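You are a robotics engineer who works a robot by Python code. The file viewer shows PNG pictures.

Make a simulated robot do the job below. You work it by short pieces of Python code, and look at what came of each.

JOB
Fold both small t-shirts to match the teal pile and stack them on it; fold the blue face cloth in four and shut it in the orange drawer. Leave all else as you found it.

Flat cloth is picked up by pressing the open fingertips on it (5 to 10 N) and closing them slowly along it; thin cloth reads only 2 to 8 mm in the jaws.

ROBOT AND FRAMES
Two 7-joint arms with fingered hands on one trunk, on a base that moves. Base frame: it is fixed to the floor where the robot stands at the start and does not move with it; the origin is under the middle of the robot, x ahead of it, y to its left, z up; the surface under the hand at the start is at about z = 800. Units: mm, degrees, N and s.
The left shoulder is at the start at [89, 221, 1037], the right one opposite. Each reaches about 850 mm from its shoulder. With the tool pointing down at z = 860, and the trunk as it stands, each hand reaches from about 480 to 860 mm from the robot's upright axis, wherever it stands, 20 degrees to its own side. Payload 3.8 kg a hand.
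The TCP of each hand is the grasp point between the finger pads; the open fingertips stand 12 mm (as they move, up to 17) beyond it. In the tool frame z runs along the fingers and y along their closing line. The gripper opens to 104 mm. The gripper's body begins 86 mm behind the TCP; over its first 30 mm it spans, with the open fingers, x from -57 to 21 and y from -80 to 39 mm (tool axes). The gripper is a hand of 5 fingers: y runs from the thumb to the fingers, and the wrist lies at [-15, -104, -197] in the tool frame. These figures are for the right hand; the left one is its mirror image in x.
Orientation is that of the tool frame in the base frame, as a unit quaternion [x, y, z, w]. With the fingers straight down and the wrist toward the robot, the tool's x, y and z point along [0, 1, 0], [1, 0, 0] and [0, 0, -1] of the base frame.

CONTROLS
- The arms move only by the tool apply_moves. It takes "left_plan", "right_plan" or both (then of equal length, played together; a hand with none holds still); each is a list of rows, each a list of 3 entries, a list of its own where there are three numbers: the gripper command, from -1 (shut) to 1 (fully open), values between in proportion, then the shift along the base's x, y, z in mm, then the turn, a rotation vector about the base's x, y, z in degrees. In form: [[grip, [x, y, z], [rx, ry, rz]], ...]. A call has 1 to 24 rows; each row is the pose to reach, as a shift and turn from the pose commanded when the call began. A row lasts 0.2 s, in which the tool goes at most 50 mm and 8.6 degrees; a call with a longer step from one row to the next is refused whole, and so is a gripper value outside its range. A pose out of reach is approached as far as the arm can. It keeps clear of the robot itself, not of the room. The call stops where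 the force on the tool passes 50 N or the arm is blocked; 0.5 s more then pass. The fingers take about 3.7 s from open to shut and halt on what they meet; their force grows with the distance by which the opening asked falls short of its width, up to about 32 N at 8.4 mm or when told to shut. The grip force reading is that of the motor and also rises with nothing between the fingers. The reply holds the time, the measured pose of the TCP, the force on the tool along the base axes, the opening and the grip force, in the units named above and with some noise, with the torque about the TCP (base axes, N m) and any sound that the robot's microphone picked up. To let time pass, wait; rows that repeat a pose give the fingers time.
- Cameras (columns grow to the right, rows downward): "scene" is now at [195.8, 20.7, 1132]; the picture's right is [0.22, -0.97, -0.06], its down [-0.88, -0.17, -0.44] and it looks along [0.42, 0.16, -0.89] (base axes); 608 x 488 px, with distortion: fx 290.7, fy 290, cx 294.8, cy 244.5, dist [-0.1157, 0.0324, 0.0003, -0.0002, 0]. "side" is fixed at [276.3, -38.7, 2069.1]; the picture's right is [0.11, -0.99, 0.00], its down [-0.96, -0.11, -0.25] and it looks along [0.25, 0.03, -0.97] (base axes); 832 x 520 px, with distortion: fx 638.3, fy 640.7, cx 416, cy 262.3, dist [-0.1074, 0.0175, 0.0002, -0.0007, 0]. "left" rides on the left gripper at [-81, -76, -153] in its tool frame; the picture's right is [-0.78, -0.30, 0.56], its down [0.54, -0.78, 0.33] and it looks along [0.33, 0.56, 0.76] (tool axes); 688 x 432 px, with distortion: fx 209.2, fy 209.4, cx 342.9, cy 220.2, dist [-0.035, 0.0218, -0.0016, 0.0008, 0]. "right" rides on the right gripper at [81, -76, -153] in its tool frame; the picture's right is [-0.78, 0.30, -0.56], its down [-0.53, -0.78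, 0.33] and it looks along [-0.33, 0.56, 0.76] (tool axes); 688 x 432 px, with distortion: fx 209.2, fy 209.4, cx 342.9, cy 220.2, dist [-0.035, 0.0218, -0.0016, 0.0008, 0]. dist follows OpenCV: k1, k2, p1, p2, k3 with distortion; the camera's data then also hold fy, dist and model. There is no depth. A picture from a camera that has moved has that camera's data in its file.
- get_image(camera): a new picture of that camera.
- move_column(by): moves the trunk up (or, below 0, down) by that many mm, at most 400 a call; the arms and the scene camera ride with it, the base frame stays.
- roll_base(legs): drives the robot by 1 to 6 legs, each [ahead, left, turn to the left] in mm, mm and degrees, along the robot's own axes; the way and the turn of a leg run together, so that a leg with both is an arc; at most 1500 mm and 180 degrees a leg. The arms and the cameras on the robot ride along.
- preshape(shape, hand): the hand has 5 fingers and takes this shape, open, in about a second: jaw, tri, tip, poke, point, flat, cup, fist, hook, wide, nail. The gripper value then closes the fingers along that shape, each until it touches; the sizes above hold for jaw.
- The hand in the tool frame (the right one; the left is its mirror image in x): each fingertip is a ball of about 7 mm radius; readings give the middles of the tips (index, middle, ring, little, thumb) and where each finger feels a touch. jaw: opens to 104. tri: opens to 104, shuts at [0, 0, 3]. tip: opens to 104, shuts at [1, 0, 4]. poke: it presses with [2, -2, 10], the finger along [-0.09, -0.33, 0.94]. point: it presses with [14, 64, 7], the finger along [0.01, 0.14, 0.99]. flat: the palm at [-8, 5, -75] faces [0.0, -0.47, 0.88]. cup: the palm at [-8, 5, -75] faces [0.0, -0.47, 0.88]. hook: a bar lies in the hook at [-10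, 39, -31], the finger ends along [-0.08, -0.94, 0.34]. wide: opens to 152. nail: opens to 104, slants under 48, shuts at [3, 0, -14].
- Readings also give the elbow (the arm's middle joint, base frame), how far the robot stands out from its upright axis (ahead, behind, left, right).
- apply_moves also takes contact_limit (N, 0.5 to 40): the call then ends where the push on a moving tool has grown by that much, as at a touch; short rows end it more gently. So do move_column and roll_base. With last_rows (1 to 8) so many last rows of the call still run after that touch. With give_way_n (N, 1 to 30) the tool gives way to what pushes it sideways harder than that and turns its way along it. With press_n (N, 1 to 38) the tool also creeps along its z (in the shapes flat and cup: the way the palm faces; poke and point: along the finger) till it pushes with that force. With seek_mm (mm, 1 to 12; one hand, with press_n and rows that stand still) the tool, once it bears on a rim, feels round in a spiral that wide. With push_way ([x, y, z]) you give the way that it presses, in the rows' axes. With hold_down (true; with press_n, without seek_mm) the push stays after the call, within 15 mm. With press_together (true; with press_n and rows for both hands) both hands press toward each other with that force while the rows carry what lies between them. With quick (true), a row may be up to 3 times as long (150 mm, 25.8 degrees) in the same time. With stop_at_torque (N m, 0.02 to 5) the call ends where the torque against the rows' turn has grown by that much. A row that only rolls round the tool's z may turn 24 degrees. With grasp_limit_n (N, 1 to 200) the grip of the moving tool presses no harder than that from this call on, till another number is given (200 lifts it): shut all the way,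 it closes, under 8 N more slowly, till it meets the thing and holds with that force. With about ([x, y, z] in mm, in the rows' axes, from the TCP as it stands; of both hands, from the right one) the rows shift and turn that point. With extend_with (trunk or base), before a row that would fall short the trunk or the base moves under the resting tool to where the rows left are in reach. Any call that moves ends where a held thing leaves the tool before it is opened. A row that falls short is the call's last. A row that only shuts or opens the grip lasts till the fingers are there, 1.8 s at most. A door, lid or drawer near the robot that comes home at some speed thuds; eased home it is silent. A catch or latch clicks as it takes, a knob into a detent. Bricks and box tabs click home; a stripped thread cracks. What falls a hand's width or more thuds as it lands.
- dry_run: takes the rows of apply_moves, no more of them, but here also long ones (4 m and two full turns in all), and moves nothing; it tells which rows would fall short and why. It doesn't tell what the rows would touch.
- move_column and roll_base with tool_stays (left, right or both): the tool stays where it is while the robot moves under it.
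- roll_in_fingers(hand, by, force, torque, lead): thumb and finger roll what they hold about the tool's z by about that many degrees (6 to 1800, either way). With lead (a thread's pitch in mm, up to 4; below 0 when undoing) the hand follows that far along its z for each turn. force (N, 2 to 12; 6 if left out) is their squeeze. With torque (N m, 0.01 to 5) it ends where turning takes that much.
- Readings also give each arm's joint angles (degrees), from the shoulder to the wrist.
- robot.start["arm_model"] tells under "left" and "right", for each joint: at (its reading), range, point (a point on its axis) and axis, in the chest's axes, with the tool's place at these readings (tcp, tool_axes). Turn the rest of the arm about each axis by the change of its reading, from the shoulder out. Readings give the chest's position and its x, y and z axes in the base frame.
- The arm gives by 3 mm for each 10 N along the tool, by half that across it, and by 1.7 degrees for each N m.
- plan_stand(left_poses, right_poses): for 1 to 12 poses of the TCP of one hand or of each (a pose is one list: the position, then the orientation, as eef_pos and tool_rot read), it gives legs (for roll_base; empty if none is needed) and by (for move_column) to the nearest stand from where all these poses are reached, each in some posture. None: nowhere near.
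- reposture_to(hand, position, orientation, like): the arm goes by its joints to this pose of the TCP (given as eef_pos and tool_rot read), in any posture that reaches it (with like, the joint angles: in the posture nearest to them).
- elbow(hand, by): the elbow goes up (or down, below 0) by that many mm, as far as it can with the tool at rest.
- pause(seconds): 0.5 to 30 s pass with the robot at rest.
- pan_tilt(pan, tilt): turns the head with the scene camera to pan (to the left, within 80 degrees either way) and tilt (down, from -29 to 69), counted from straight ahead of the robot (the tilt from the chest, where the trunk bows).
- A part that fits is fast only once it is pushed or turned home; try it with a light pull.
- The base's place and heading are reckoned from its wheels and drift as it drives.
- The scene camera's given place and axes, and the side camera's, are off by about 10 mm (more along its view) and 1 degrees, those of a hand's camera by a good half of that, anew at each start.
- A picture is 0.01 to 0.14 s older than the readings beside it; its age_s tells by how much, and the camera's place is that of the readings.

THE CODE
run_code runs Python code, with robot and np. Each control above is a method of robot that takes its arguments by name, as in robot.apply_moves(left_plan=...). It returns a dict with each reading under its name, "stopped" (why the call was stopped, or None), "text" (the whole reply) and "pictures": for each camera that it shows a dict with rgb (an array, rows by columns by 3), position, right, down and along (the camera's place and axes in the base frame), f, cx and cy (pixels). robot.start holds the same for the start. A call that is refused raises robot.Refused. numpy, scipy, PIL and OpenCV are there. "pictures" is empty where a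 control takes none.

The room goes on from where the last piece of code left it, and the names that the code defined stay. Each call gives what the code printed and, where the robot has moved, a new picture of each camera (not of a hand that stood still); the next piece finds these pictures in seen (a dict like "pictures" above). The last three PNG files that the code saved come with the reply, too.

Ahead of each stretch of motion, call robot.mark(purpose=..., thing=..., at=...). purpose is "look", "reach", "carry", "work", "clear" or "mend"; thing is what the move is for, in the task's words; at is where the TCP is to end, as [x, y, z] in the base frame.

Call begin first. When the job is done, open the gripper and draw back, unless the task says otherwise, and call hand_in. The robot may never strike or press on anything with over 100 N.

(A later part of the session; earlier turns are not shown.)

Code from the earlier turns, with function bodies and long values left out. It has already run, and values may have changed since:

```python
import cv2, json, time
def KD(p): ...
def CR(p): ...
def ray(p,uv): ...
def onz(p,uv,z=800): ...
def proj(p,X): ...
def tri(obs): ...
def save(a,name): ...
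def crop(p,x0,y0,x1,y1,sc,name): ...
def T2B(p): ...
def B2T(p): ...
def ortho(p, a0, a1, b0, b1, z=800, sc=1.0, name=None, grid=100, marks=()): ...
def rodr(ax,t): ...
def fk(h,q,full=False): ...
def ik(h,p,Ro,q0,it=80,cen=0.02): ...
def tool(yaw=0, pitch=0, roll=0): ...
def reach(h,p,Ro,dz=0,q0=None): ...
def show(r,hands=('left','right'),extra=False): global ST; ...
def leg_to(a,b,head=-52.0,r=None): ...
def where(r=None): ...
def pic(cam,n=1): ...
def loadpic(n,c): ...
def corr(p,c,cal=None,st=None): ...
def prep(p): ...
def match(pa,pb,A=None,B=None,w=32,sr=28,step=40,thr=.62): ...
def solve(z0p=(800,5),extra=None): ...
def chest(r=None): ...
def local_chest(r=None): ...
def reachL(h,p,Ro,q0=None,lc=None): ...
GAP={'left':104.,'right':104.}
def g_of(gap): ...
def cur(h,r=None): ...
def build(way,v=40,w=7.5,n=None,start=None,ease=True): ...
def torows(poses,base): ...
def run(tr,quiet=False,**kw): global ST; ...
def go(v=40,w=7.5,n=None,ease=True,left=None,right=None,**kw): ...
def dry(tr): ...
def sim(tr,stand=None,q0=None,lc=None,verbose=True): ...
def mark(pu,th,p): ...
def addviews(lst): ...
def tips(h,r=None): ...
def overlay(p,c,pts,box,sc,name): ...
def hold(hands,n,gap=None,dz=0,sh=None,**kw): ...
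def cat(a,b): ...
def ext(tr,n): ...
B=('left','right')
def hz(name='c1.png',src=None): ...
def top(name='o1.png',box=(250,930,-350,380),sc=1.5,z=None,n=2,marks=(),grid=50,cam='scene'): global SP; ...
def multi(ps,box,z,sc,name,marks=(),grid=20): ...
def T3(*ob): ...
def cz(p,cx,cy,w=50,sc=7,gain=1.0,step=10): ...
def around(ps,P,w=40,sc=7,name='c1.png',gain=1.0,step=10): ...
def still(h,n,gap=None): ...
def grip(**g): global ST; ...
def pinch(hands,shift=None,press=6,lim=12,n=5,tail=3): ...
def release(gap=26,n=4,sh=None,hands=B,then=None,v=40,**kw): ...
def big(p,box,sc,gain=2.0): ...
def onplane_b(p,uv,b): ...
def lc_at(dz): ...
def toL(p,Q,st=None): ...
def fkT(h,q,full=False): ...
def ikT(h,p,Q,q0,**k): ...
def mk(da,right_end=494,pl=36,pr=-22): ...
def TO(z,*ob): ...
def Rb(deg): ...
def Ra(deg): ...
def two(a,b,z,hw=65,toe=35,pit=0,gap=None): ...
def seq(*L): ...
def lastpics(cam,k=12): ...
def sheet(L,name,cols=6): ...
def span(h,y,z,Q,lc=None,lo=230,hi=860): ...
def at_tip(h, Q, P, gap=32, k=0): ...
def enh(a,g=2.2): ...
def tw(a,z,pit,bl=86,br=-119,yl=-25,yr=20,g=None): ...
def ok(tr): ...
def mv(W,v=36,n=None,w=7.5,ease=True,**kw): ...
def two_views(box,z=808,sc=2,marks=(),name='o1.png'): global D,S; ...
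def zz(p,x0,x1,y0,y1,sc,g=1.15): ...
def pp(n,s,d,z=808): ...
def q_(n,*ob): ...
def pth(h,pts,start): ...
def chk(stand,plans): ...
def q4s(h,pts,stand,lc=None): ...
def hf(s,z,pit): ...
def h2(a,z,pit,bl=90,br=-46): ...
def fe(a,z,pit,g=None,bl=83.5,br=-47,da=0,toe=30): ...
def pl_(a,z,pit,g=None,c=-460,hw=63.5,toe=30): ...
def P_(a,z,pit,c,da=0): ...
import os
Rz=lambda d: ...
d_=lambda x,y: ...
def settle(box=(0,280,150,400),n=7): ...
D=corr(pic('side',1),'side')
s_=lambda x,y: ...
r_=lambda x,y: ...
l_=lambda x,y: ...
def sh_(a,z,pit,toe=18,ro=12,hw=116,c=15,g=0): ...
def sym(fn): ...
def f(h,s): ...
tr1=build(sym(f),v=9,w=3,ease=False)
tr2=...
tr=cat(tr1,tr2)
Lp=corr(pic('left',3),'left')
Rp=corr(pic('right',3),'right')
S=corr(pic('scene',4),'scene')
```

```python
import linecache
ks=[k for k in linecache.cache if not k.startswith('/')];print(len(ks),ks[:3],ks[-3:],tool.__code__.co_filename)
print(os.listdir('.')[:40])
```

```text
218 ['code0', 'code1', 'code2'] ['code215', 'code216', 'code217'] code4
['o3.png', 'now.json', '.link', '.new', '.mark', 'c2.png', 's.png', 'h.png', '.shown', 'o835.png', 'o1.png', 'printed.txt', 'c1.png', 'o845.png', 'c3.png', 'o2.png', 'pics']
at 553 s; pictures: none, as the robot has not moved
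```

```python
import re
src={int(k[4:]):''.join(linecache.cache[k][2]) for k in ks if re.fullmatch(r'code\d+',k)}
for i in sorted(src):
    m=re.findall(r"mark\('(\w+)','([^']*)'",src[i])
    if m and i>70 and i<180: print(i,m)
```

```text
71 [('reach', 'yellow t-shirt')]
72 [('carry', 'yellow t-shirt')]
75 [('carry', 'yellow t-shirt')]
76 [('carry', 'yellow t-shirt')]
77 [('mend', 'yellow t-shirt')]
78 [('mend', 'yellow t-shirt')]
79 [('mend', 'yellow t-shirt')]
80 [('mend', 'yellow t-shirt')]
81 [('carry', 'yellow t-shirt')]
82 [('carry', 'yellow t-shirt')]
84 [('mend', 'yellow t-shirt')]
85 [('mend', 'yellow t-shirt')]
91 [('mend', 'yellow t-shirt')]
92 [('mend', 'yellow t-shirt')]
94 [('mend', 'yellow t-shirt')]
96 [('mend', 'yellow t-shirt')]
99 [('mend', 'yellow t-shirt')]
105 [('mend', 'yellow t-shirt')]
106 [('mend', 'yellow t-shirt')]
112 [('mend', 'yellow t-shirt')]
113 [('mend', 'yellow t-shirt')]
115 [('mend', 'yellow t-shirt')]
116 [('mend', 'yellow t-shirt')]
120 [('mend', 'yellow t-shirt')]
121 [('mend', 'yellow t-shirt')]
122 [('mend', 'yellow t-shirt')]
123 [('mend', 'yellow t-shirt')]
126 [('reach', 'yellow t-shirt')]
127 [('reach', 'yellow t-shirt')]
128 [('work', 'yellow t-shirt')]
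129 [('work', 'yellow t-shirt')]
131 [('clear', 'yellow t-shirt')]
133 [('work', 'yellow t-shirt')]
135 [('reach', 'yellow t-shirt')]
136 [('work', 'yellow t-shirt')]
138 [('clear', 'yellow t-shirt')]
139 [('reach', 'yellow t-shirt')]
140 [('reach', 'yellow t-shirt')]
141 [('work', 'yellow t-shirt')]
143 [('mend', 'yellow t-shirt')]
147 [('mend', 'yellow t-shirt')]
148 [('work', 'yellow t-shirt')]
149 [('clear', 'yellow t-shirt')]
151 [('work', 'yellow t-shirt')]
154 [('work', 'yellow t-shirt')]
155 [('reach', 'yellow t-shirt')]
156 [('carry', 'yellow t-shirt')]
159 [('carry', 'yellow t-shirt')]
162 [('carry', 'yellow t-shirt')]
163 [('clear', 'yellow t-shirt')]
169 [('work', 'yellow t-shirt on the teal pile (tuck in the hem corner)')]
171 [('mend', 'teal pile with the yellow t-shirt (square it)')]
172 [('clear', 'teal pile'), ('reach', 'red t-shirt')]
175 [('reach', 'red t-shirt')]
176 [('work', 'red t-shirt')]
177 [('mend', 'red t-shirt')]
179 [('mend', 'red t-shirt')]
at 553 s; pictures: none, as the robot has not moved
```

```python
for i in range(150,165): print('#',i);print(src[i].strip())
P0=[(f,json.load(open('pics/'+f[:-3]+'json'))) for f in sorted(os.listdir('pics')) if f.endswith('side.png')]
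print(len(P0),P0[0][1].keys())
```

```text
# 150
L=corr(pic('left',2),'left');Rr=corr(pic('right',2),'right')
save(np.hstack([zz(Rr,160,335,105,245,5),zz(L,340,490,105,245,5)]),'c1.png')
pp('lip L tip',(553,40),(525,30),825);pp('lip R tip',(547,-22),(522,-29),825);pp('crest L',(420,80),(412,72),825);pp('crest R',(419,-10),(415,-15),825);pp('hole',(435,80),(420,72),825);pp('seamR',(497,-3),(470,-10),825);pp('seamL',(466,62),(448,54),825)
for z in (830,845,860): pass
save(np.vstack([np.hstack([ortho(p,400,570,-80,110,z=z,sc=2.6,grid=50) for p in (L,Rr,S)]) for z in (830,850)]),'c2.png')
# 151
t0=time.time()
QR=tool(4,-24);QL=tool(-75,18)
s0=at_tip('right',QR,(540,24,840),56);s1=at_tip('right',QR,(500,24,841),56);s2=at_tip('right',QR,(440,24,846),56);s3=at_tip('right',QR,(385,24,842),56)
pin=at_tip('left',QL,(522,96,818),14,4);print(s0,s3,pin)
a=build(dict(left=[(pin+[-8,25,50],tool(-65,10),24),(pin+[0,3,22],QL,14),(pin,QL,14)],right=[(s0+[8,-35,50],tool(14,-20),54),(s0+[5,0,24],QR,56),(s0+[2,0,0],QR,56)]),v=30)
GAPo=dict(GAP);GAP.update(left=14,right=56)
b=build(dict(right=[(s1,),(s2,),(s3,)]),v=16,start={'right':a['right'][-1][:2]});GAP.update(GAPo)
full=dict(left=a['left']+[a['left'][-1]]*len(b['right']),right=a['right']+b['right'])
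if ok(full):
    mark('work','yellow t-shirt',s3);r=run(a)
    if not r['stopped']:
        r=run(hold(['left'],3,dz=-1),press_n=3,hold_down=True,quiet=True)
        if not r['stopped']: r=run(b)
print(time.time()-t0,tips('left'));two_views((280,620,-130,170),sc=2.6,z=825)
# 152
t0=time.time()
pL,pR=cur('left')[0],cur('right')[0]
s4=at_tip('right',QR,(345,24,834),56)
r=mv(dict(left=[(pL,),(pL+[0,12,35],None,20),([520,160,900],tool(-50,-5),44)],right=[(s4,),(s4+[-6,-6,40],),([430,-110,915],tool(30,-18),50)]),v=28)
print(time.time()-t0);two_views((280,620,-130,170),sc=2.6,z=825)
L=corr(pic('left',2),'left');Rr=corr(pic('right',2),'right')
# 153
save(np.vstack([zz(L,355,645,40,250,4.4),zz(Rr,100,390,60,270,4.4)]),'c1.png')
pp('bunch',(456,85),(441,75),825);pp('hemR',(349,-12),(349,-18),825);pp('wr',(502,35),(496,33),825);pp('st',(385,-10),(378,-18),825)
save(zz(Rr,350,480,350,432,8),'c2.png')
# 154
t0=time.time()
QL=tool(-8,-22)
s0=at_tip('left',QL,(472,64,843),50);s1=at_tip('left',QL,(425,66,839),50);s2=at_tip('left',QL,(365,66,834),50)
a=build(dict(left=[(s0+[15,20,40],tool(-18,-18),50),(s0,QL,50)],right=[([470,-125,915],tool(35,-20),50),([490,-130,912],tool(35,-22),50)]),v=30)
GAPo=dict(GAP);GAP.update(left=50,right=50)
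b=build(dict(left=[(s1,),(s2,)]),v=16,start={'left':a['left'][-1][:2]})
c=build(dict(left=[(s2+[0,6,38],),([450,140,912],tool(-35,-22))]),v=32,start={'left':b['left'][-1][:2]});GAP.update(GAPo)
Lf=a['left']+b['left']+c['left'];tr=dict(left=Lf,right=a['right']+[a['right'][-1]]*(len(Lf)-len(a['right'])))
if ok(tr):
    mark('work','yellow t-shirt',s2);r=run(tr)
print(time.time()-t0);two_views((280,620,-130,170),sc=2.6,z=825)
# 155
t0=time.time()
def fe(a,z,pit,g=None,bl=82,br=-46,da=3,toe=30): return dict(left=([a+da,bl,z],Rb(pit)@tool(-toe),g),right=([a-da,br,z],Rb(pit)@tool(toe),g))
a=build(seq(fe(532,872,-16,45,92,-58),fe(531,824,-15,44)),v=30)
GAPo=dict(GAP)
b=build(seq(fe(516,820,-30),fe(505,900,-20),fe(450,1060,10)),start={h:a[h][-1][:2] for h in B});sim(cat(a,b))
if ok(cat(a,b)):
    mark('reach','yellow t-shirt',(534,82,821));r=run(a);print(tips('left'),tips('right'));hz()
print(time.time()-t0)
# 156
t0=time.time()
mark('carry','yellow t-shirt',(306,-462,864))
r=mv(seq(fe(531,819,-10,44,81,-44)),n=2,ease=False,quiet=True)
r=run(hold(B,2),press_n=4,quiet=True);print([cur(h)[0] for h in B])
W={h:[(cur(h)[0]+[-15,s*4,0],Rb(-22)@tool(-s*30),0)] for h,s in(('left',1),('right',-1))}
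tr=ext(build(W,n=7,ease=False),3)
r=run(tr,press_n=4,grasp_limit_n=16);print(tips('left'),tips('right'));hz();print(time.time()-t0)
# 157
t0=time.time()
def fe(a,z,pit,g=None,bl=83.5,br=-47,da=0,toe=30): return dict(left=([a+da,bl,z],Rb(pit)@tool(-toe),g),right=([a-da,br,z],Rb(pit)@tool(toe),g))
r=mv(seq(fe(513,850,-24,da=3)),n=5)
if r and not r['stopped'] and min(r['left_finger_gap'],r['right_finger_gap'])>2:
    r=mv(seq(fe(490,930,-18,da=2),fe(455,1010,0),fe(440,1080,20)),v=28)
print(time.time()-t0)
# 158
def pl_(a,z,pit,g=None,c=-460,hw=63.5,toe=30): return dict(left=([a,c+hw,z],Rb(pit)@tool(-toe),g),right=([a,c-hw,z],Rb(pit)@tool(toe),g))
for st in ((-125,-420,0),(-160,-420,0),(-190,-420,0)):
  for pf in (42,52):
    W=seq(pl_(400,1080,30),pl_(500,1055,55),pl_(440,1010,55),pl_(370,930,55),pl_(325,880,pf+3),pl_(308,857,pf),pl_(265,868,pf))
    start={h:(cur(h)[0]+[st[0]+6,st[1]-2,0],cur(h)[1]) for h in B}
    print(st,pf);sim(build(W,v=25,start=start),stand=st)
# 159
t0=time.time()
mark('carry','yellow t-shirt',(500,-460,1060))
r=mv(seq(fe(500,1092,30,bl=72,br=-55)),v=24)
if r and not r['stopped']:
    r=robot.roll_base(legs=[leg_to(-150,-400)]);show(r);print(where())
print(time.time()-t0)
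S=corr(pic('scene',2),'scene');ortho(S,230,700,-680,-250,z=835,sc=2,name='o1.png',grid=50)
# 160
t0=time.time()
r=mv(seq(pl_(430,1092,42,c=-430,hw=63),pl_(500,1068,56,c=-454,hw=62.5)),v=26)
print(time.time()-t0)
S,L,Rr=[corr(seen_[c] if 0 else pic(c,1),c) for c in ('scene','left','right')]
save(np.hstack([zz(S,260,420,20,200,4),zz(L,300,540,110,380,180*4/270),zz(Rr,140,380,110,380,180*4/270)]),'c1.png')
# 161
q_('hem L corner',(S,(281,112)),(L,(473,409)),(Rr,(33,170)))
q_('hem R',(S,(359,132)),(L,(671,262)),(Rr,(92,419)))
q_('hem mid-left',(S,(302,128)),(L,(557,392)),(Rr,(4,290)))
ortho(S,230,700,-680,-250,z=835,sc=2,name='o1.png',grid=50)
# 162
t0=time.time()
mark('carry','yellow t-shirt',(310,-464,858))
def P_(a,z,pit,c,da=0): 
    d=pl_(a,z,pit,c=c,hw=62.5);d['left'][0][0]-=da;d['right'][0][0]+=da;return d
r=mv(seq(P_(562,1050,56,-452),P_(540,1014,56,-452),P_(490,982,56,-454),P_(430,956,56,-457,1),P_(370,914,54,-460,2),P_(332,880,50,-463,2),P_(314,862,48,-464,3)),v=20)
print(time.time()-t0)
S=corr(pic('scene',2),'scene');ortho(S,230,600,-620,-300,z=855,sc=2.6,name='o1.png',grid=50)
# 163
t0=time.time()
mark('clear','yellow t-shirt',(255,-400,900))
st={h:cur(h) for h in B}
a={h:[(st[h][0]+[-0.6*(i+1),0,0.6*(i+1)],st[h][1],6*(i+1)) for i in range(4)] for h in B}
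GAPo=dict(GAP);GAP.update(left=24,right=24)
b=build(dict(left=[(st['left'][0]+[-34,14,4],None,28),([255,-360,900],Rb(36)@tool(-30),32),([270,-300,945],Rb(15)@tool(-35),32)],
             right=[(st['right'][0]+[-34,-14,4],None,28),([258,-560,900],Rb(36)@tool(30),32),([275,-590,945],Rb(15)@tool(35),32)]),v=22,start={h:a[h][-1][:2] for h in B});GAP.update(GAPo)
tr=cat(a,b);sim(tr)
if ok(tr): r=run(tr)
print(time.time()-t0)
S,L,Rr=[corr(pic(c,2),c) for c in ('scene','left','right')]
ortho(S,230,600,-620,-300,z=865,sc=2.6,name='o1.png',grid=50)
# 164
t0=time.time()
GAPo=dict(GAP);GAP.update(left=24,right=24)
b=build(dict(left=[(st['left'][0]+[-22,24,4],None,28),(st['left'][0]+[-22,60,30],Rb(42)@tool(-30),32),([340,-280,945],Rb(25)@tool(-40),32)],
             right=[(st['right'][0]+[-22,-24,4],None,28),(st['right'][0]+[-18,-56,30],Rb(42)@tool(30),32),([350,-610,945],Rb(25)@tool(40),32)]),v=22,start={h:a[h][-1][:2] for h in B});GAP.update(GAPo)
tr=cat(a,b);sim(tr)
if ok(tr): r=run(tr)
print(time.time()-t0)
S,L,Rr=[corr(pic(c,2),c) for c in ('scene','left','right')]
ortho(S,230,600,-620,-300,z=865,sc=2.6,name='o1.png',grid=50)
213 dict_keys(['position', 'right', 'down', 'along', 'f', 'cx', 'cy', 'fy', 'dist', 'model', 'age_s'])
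at 553 s; pictures: none, as the robot has not moved
```

```python
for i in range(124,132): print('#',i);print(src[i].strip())
ims=[];last=None
for f,d in P0:
    n=int(f[:3])
    if n>330 and n<470:
        p=loadpic(n,'side');im=ortho(corr(p,'side'),250,780,-200,300,z=808,sc=.5,grid=0)
        if last is None or np.abs(im.astype(int)-last).mean()>6:
            im=im.copy();last=im.astype(int);cv2.putText(im,str(n),(3,14),0,.5,(255,0,0),1);ims.append(im)
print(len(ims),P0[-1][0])
ims=ims[:28]+[ims[0]*0]*(28-len(ims[:28]))
save(np.vstack([np.hstack(ims[i:i+7]) for i in range(0,28,7)]),'c1.png')
```

```text
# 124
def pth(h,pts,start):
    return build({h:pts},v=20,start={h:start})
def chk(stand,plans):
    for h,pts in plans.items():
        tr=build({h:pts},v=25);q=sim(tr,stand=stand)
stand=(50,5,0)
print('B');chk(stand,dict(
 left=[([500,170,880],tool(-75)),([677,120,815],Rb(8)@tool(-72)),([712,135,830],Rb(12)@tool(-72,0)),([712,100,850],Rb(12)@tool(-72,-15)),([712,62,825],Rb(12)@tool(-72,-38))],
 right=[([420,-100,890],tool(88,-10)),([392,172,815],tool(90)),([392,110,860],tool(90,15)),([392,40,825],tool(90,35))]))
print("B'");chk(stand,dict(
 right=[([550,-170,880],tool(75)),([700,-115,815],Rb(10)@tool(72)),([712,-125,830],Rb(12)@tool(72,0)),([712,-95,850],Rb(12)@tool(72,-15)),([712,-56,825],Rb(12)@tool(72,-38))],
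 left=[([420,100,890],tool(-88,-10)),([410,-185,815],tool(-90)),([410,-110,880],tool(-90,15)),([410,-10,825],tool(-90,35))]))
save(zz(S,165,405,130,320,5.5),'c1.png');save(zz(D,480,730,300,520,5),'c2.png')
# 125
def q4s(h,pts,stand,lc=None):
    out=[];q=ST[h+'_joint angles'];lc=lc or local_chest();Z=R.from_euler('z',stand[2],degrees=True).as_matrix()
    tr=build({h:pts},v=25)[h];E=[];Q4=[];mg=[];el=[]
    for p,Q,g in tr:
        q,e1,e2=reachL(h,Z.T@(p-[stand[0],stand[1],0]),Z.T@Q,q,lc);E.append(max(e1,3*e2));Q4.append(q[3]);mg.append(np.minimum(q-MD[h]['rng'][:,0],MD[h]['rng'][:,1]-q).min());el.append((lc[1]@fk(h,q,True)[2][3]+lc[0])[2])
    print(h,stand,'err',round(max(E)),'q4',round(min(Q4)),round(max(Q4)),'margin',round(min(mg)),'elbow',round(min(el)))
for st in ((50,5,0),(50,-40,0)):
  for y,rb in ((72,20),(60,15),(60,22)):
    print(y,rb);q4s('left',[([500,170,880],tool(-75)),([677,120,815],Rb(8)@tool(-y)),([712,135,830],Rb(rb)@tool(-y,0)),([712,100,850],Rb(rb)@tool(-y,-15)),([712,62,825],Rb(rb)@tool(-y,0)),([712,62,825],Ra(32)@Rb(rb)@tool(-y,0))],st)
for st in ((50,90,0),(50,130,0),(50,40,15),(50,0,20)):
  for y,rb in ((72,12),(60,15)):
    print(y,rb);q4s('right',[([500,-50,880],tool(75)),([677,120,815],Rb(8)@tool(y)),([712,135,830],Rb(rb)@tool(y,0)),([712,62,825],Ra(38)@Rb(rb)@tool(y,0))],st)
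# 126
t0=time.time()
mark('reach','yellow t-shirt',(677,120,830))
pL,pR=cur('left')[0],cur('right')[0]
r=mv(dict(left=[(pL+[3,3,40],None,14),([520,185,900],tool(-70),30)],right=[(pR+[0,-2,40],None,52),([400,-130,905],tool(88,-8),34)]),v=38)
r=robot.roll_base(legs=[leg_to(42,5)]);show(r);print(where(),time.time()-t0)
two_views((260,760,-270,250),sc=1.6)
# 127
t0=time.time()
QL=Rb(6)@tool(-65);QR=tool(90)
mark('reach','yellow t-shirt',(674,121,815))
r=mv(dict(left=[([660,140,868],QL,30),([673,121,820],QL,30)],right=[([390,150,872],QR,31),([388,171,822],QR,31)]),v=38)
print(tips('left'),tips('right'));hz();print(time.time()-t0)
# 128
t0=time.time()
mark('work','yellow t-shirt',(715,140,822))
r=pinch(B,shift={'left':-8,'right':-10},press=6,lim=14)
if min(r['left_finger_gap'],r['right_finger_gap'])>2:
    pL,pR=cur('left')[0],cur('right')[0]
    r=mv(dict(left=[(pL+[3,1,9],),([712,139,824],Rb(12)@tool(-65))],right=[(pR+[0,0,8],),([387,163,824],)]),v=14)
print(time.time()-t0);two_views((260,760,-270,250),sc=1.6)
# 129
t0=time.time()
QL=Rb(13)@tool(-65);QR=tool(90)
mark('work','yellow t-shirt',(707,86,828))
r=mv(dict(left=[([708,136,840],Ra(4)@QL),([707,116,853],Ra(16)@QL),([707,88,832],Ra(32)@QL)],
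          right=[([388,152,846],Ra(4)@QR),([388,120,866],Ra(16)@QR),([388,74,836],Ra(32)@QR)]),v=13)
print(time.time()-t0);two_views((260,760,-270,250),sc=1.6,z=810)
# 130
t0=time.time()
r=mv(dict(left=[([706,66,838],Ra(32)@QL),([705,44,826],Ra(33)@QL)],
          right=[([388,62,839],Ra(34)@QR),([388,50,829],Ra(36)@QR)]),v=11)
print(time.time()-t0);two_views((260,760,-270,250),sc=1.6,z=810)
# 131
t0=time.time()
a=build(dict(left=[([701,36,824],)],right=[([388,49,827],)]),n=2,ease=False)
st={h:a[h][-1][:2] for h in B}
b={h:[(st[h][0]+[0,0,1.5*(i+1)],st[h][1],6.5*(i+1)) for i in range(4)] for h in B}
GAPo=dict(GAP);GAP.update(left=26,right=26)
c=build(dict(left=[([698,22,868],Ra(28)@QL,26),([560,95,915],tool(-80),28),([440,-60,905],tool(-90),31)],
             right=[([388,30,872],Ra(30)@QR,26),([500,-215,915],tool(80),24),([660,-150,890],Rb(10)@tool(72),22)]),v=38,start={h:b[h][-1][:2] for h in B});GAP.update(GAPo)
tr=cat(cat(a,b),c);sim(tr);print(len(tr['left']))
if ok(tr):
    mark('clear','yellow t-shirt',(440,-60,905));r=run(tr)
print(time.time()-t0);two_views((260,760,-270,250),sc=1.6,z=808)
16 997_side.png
at 553 s; pictures: c1.png
```

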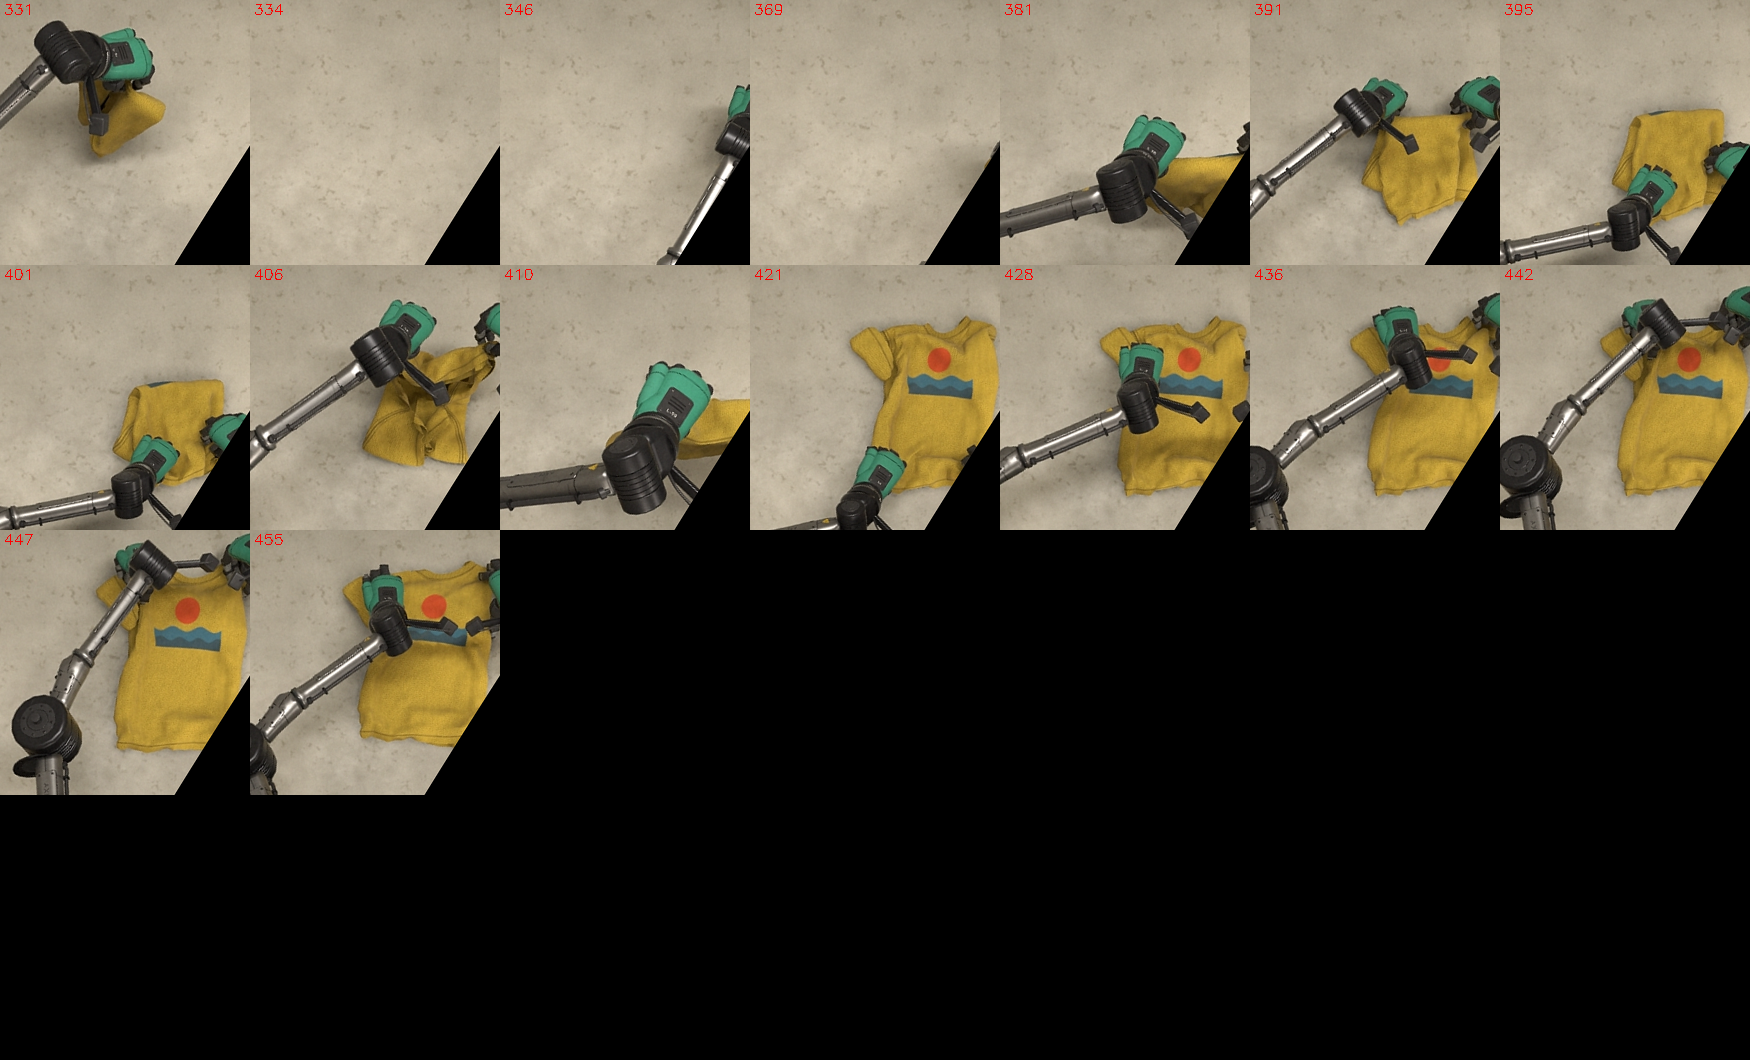

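```python
ns=sorted(int(f.split('_')[0]) for f in os.listdir('pics') if f.endswith('side.png'));print(ns[-130:])
ims=[];last=None
for n in ns:
    if 600<n<900:
        p=loadpic(n,'side');im=ortho(corr(p,'side'),270,770,-200,260,z=808,sc=.62,grid=0)
        if last is None or np.abs(im.astype(int)-last).mean()>4:
            im=im.copy();last=im.astype(int);cv2.putText(im,str(n),(3,14),0,.5,(255,0,0),1);ims.append(im)
print(len(ims))
ims=ims[-30:];ims=ims+[ims[0]*0]*(30-len(ims))
save(np.vstack([np.hstack(ims[i:i+6]) for i in range(0,30,6)]),'c1.png')
```

```text
[406, 408, 410, 417, 421, 422, 423, 428, 431, 436, 442, 447, 448, 455, 458, 465, 466, 467, 468, 473, 478, 482, 485, 488, 490, 493, 496, 499, 507, 513, 516, 519, 525, 528, 531, 535, 538, 543, 548, 551, 554, 557, 560, 563, 566, 569, 577, 578, 579, 582, 585, 593, 599, 602, 605, 608, 611, 614, 616, 621, 628, 633, 638, 641, 647, 649, 652, 656, 659, 666, 671, 674, 677, 680, 689, 692, 695, 702, 705, 708, 713, 720, 725, 731, 737, 742, 750, 759, 767, 768, 769, 772, 781, 787, 813, 819, 824, 829, 836, 842, 858, 863, 867, 876, 880, 883, 888, 891, 895, 912, 928, 942, 947, 954, 959, 966, 971, 975, 979, 982, 988, 992, 997, 1000, 1003, 1006, 1008, 1012, 1015, 1018]
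27
at 553 s; pictures: c1.png
```

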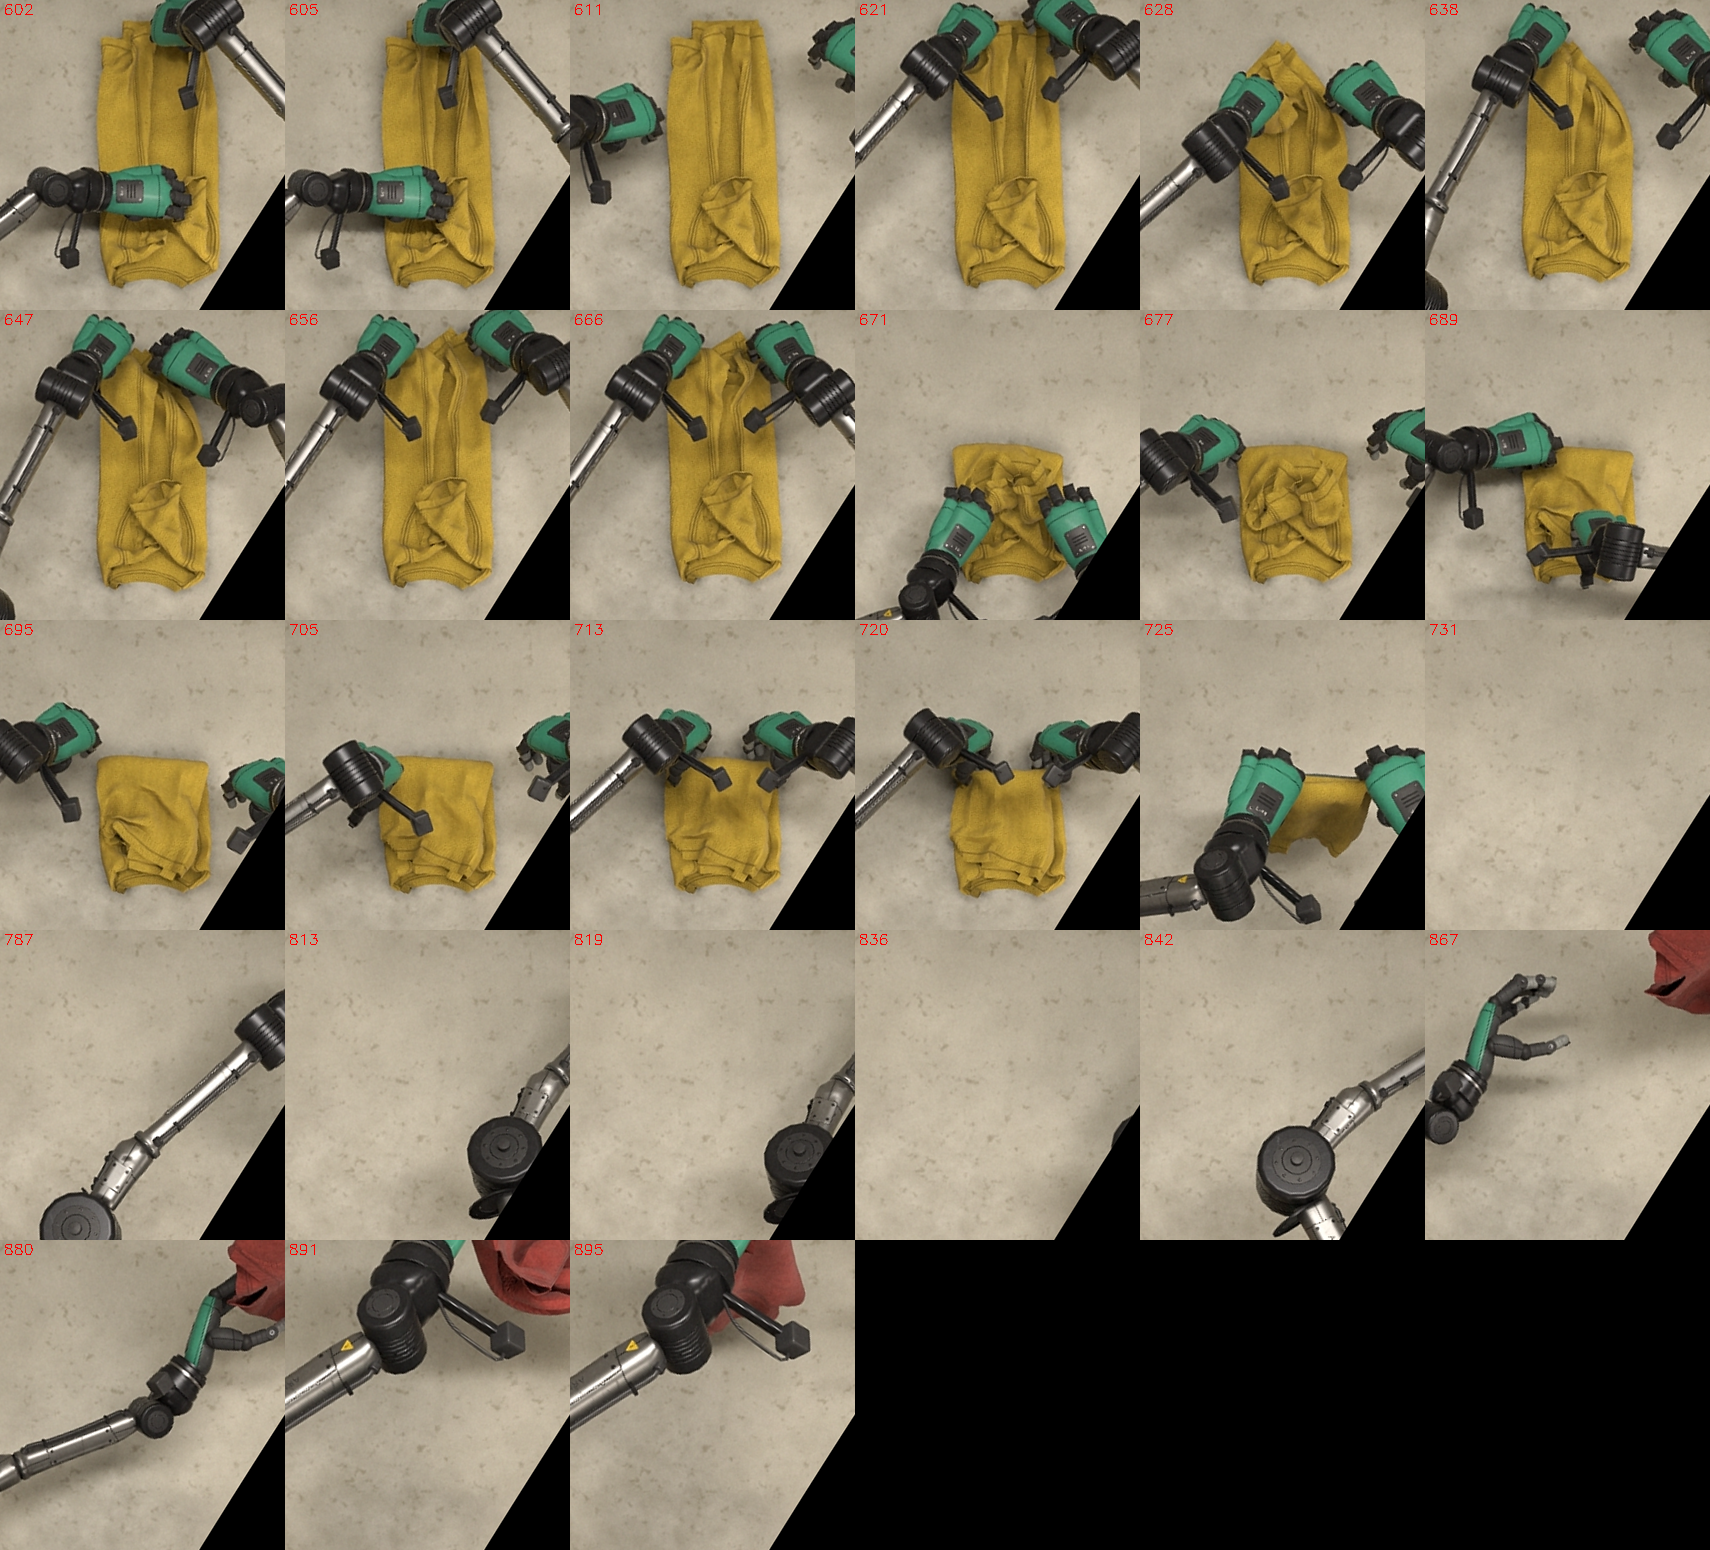

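```python
FO=np.array([279,-6.5,0]);FA=6.2
def F(u,v,z): return FO+Rz(FA)@np.array([u,v,z],float)
def iF(p): return (Rz(-FA)@(np.array([p[0],p[1],p[2] if len(p)>2 else 0],float)-FO)).round(1)
def fq(Q): return Rz(FA)@Q
def orthoF(p,u0,u1,v0,v1,z=810,sc=1.8,grid=44,g=1.3):
    H=int((u1-u0)*sc);Wd=int((v1-v0)*sc)
    uu,vv=np.meshgrid(u1-(np.arange(H)+.5)/sc,v1-(np.arange(Wd)+.5)/sc,indexing='ij')
    X=T2B(np.c_[uu.ravel(),vv.ravel(),np.full(uu.size,z)]@Rz(FA).T+FO)
    uv=proj(p,X).reshape(H,Wd,2).astype(np.float32);im=np.clip(cv2.remap(p['rgb'],uv[...,0],uv[...,1],cv2.INTER_CUBIC)*g,0,255).astype(np.uint8);ov=im.copy()
    for u in np.arange(np.ceil(u0/50)*50,u1,50): y=int((u1-u)*sc);cv2.line(ov,(0,y),(Wd,y),(255,255,255),1);cv2.putText(im,str(int(u)),(2,y-2),0,.45,(0,0,255),1);cv2.putText(ov,str(int(u)),(2,y-2),0,.45,(0,0,255),1)
    for v in np.arange(np.ceil(v0/grid)*grid,v1,grid): x=int((v1-v)*sc);cv2.line(ov,(x,0),(x,H),(255,255,255),1);cv2.putText(im,str(int(v)),(x+2,12),0,.45,(0,0,255),1);cv2.putText(ov,str(int(v)),(x+2,12),0,.45,(0,0,255),1)
    return cv2.addWeighted(ov,.3,im,.7,0)
DOFF=np.array([1.,13.,0])
def sideF(n=1):
    d=corr(pic('side',n),'side');d['position']=d['position']+T2B(DOFF)-T2B([0,0,0]);return d
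def vF(box=(-30,470,-230,230),z=810,sc=1.8,name='o1.png'):
    global S,D
    S=corr(pic('scene',2),'scene');D=sideF();save(np.hstack([orthoF(p,*box,z=z,sc=sc) for p in(S,D)]),name)
vF(name='o2.png')
QL=fq(tool(-90));QR=fq(Rb(9)@tool(68))
W=dict(left=[(F(130,100,915),fq(tool(-85)),36),(F(128,-120,885),QL,36),(F(128,-178,850),QL,36)],right=[(F(290,-215,905),fq(tool(70)),28),(F(385,-160,875),QR,26),(F(400,-141,845),QR,26)])
tr=build(W,v=38);sim(tr)
mark('reach','red t-shirt (right side)',F(128,-180,815))
if ok(tr): r=run(tr);hz('h.png');print([iF(t) for t in tips('left')],[iF(t) for t in tips('right')])
```

```text
left bad [] of 16 elbow min 1024 margin 13 q [ 69.  12. -79.  95.  66. -60.  -5.]
right bad [] of 16 elbow min 1042 margin 22 q [ 70.  23. -56.  54.  86. -62. -62.]
t 556.9 stopped None
left T [ 426.3 -169.6  850.4] y [0.11, -0.99, 0.01] z [0.0, -0.01, -1.0] F [-1.8 -0.7  0.2] gap 36.7 gf 0.1 q [100.7, 8.8, -111.4, 94.7, 89.8, -31.7, 2.7] elb [ 373.2  239.  1165.1]
right T [ 692.  -103.9  844.8] y [0.26, 0.96, 0.06] z [0.16, 0.02, -0.99] F [-0.2  0.7 -0.5] gap 27.2 gf 0.0 q [72.1, 24.3, -61.3, 53.1, 91.6, -59.9, -63.0] elb [ 335.2 -316.5 1053. ]
  | left joints allow a turn about the tool's z of: [90.0, 0.0]
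  | right joints allow a turn about the tool's z of: [150.0, -20.0]
[array([ 123.3, -203.6,  846.5]), array([ 140.2, -202.6,  846.2]), array([ 156.8, -203.1,  850.8]), array([ 171.8, -205.6,  862.9]), array([ 128.7, -152.6,  847.5])] [array([ 402.4, -120.4,  841. ]), array([ 419. , -126.2,  844.4]), array([ 433.1, -131.8,  850.2]), array([ 446.4, -135.3,  864.6]), array([ 393.2, -161.2,  841.1])]
at 557 s; pictures: scene, right, left, side, o2.png, h.png
```

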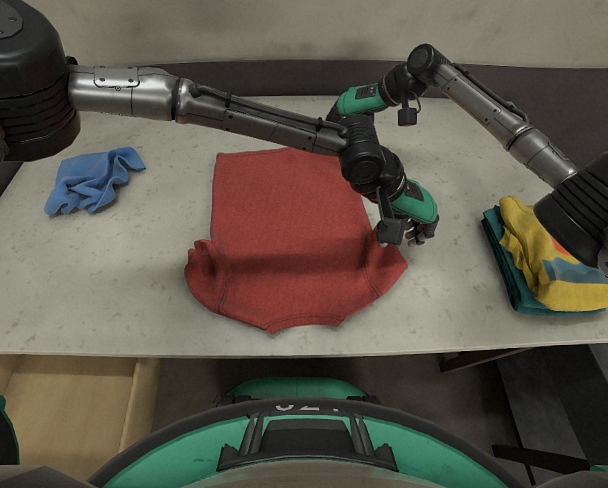

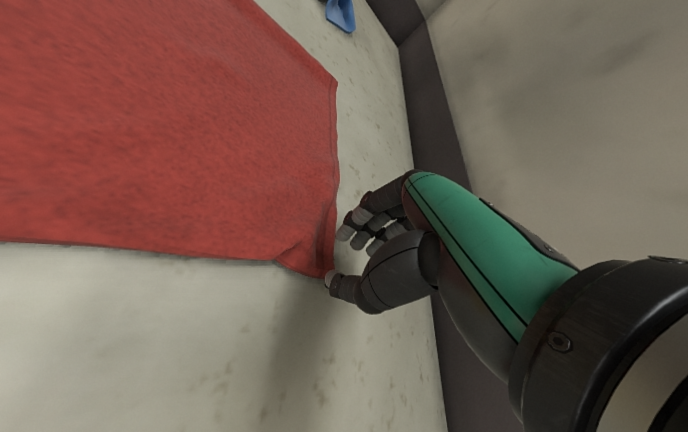

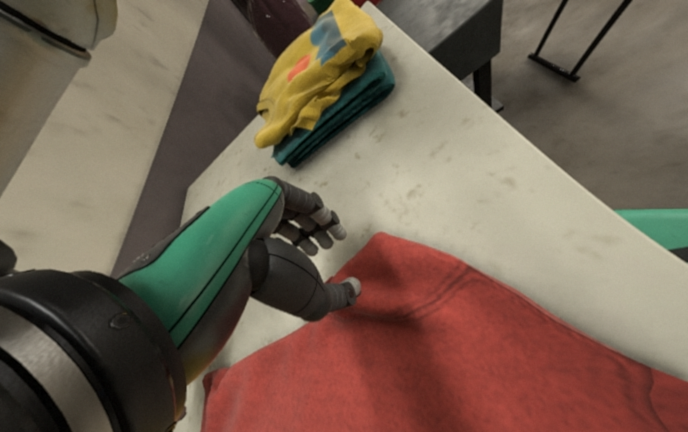

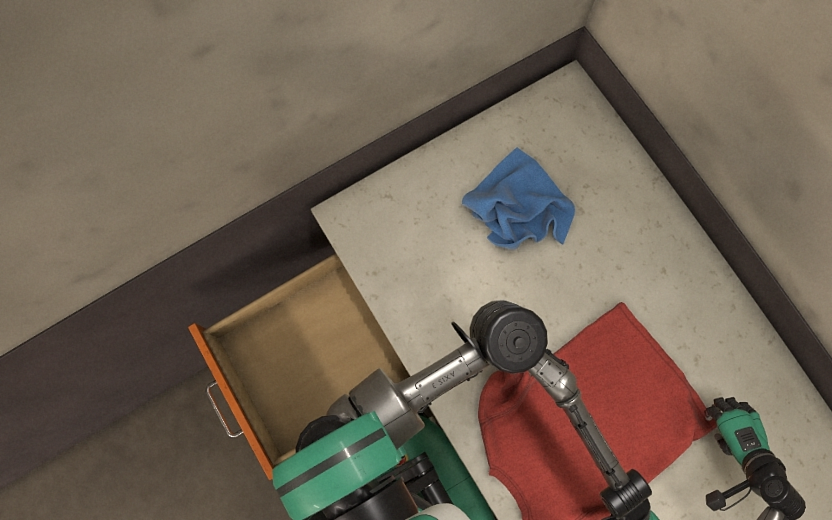

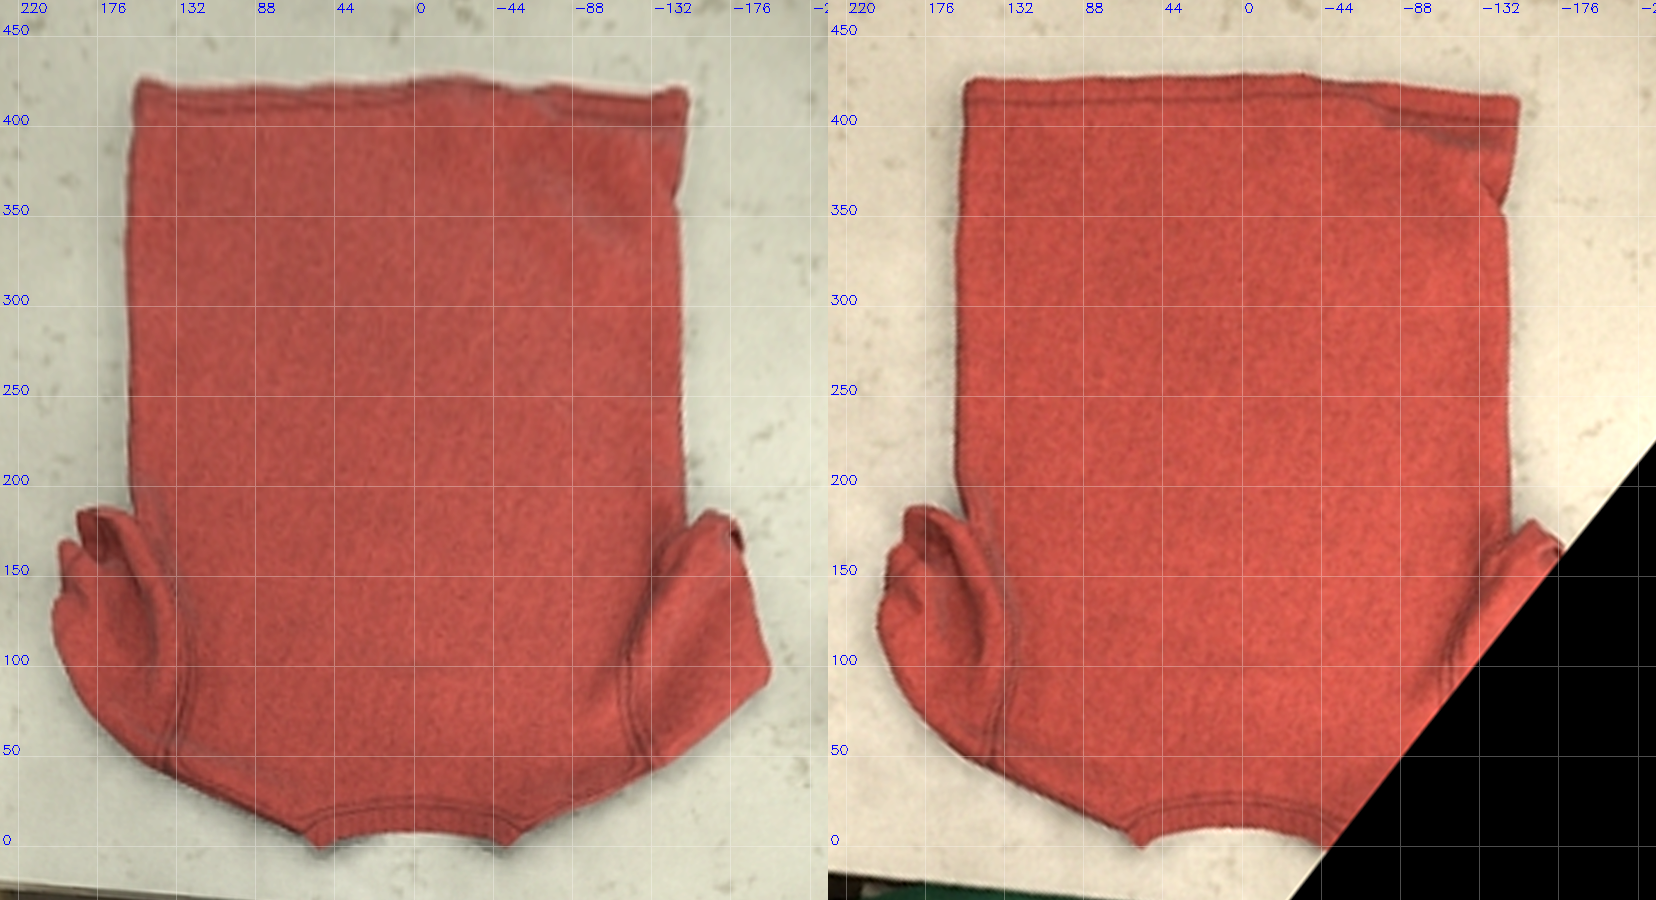

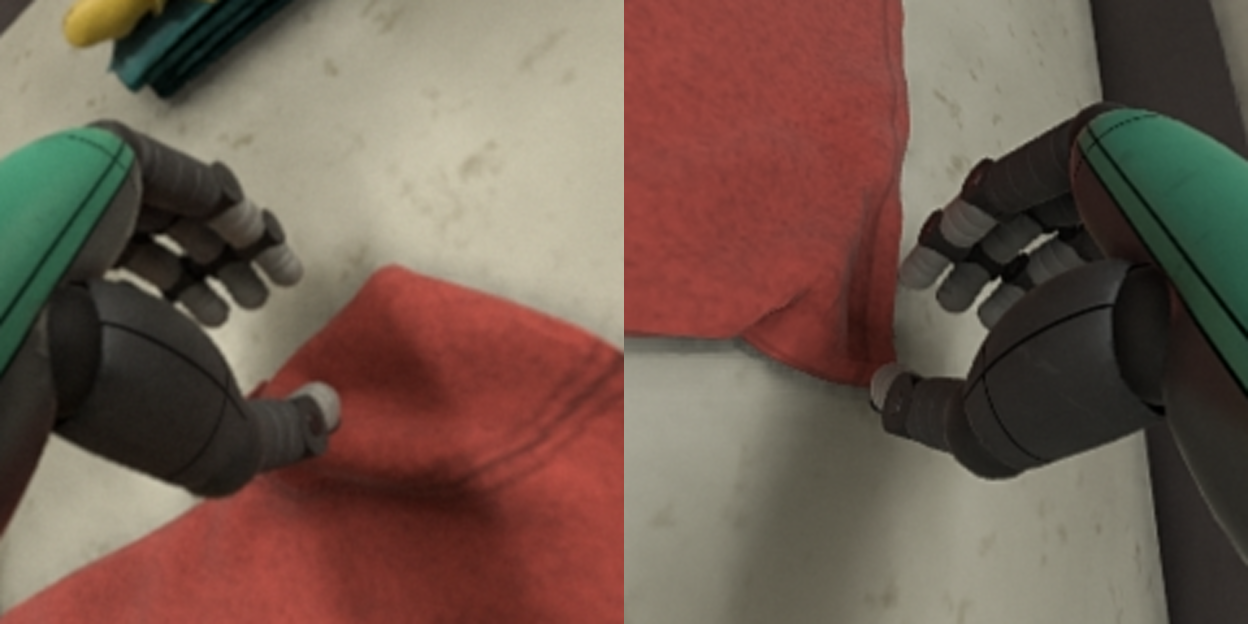

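```python
mark('work','red t-shirt (right side)',F(124,-20,836))
r=mv(dict(left=[(F(124,-174,820),QL,36)],right=[(F(397,-134,817),QR,26)]),n=4)
if r and not r['stopped']:
    r=pinch(B,shift={'left':-12,'right':8},press=6,lim=14);hz('h.png');print(iF(cur('left')[0]),iF(cur('right')[0]))
```

```text
t 558.3 stopped None
left T [ 421.1 -165.6  819.4] y [0.1, -0.99, -0.01] z [0.0, 0.01, -1.0] F [-1.7 -0.9  0.3] gap 36.7 gf 0.0 q [98.8, 7.7, -114.6, 93.7, 87.5, -28.9, 3.4] elb [ 373.9  234.8 1153. ]
right T [688.4 -97.1 817.1] y [0.27, 0.96, 0.06] z [0.16, 0.02, -0.99] F [-0.   0.9 -0.5] gap 27.2 gf 0.0 q [69.8, 23.0, -61.7, 51.9, 90.9, -57.2, -63.8] elb [ 332.3 -310.5 1041.8]
  | left joints allow a turn about the tool's z of: [0.0, 0.0]
  | right joints allow a turn about the tool's z of: [140.0, -20.0]
pressed [('left', array([ 420.5, -166. ,  814.6]), 7.7), ('right', array([689.1, -96.8, 812.1]), 6.1)]
t 561.8 stopped None
left T [ 419.1 -155.6  813.1] y [0.1, -0.99, 0.01] z [0.0, -0.01, -1.0] F [-1.2 -2.8  8.2] gap 14.0 gf 13.9 q [98.1, 9.7, -115.2, 95.3, 85.8, -27.7, 3.6] elb [ 372.6  244.6 1149. ]
right T [691.9 -89.1 809.9] y [0.27, 0.96, 0.06] z [0.16, 0.02, -0.99] F [-0.8 -0.7  6.4] gap 11.8 gf 14.1 q [70.0, 20.3, -61.4, 48.1, 90.7, -56.8, -65.3] elb [ 336.5 -297.1 1041.1]
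  | left_mean force: [-3.13, -0.63, 7.38]
  | left_touch: [[-10.3, 14.3, 10.9], -, -, -, -]
  | right_mean force: [-1.12, 0.44, 5.83]
  | left joints allow a turn about the tool's z of: [0.0, 0.0]
  | right joints allow a turn about the tool's z of: [140.0, -10.0]
[ 123.1 -163.3  813.1] [ 401.6 -126.7  809.9]
at 563 s; pictures: scene, right, left, side, h.png
```

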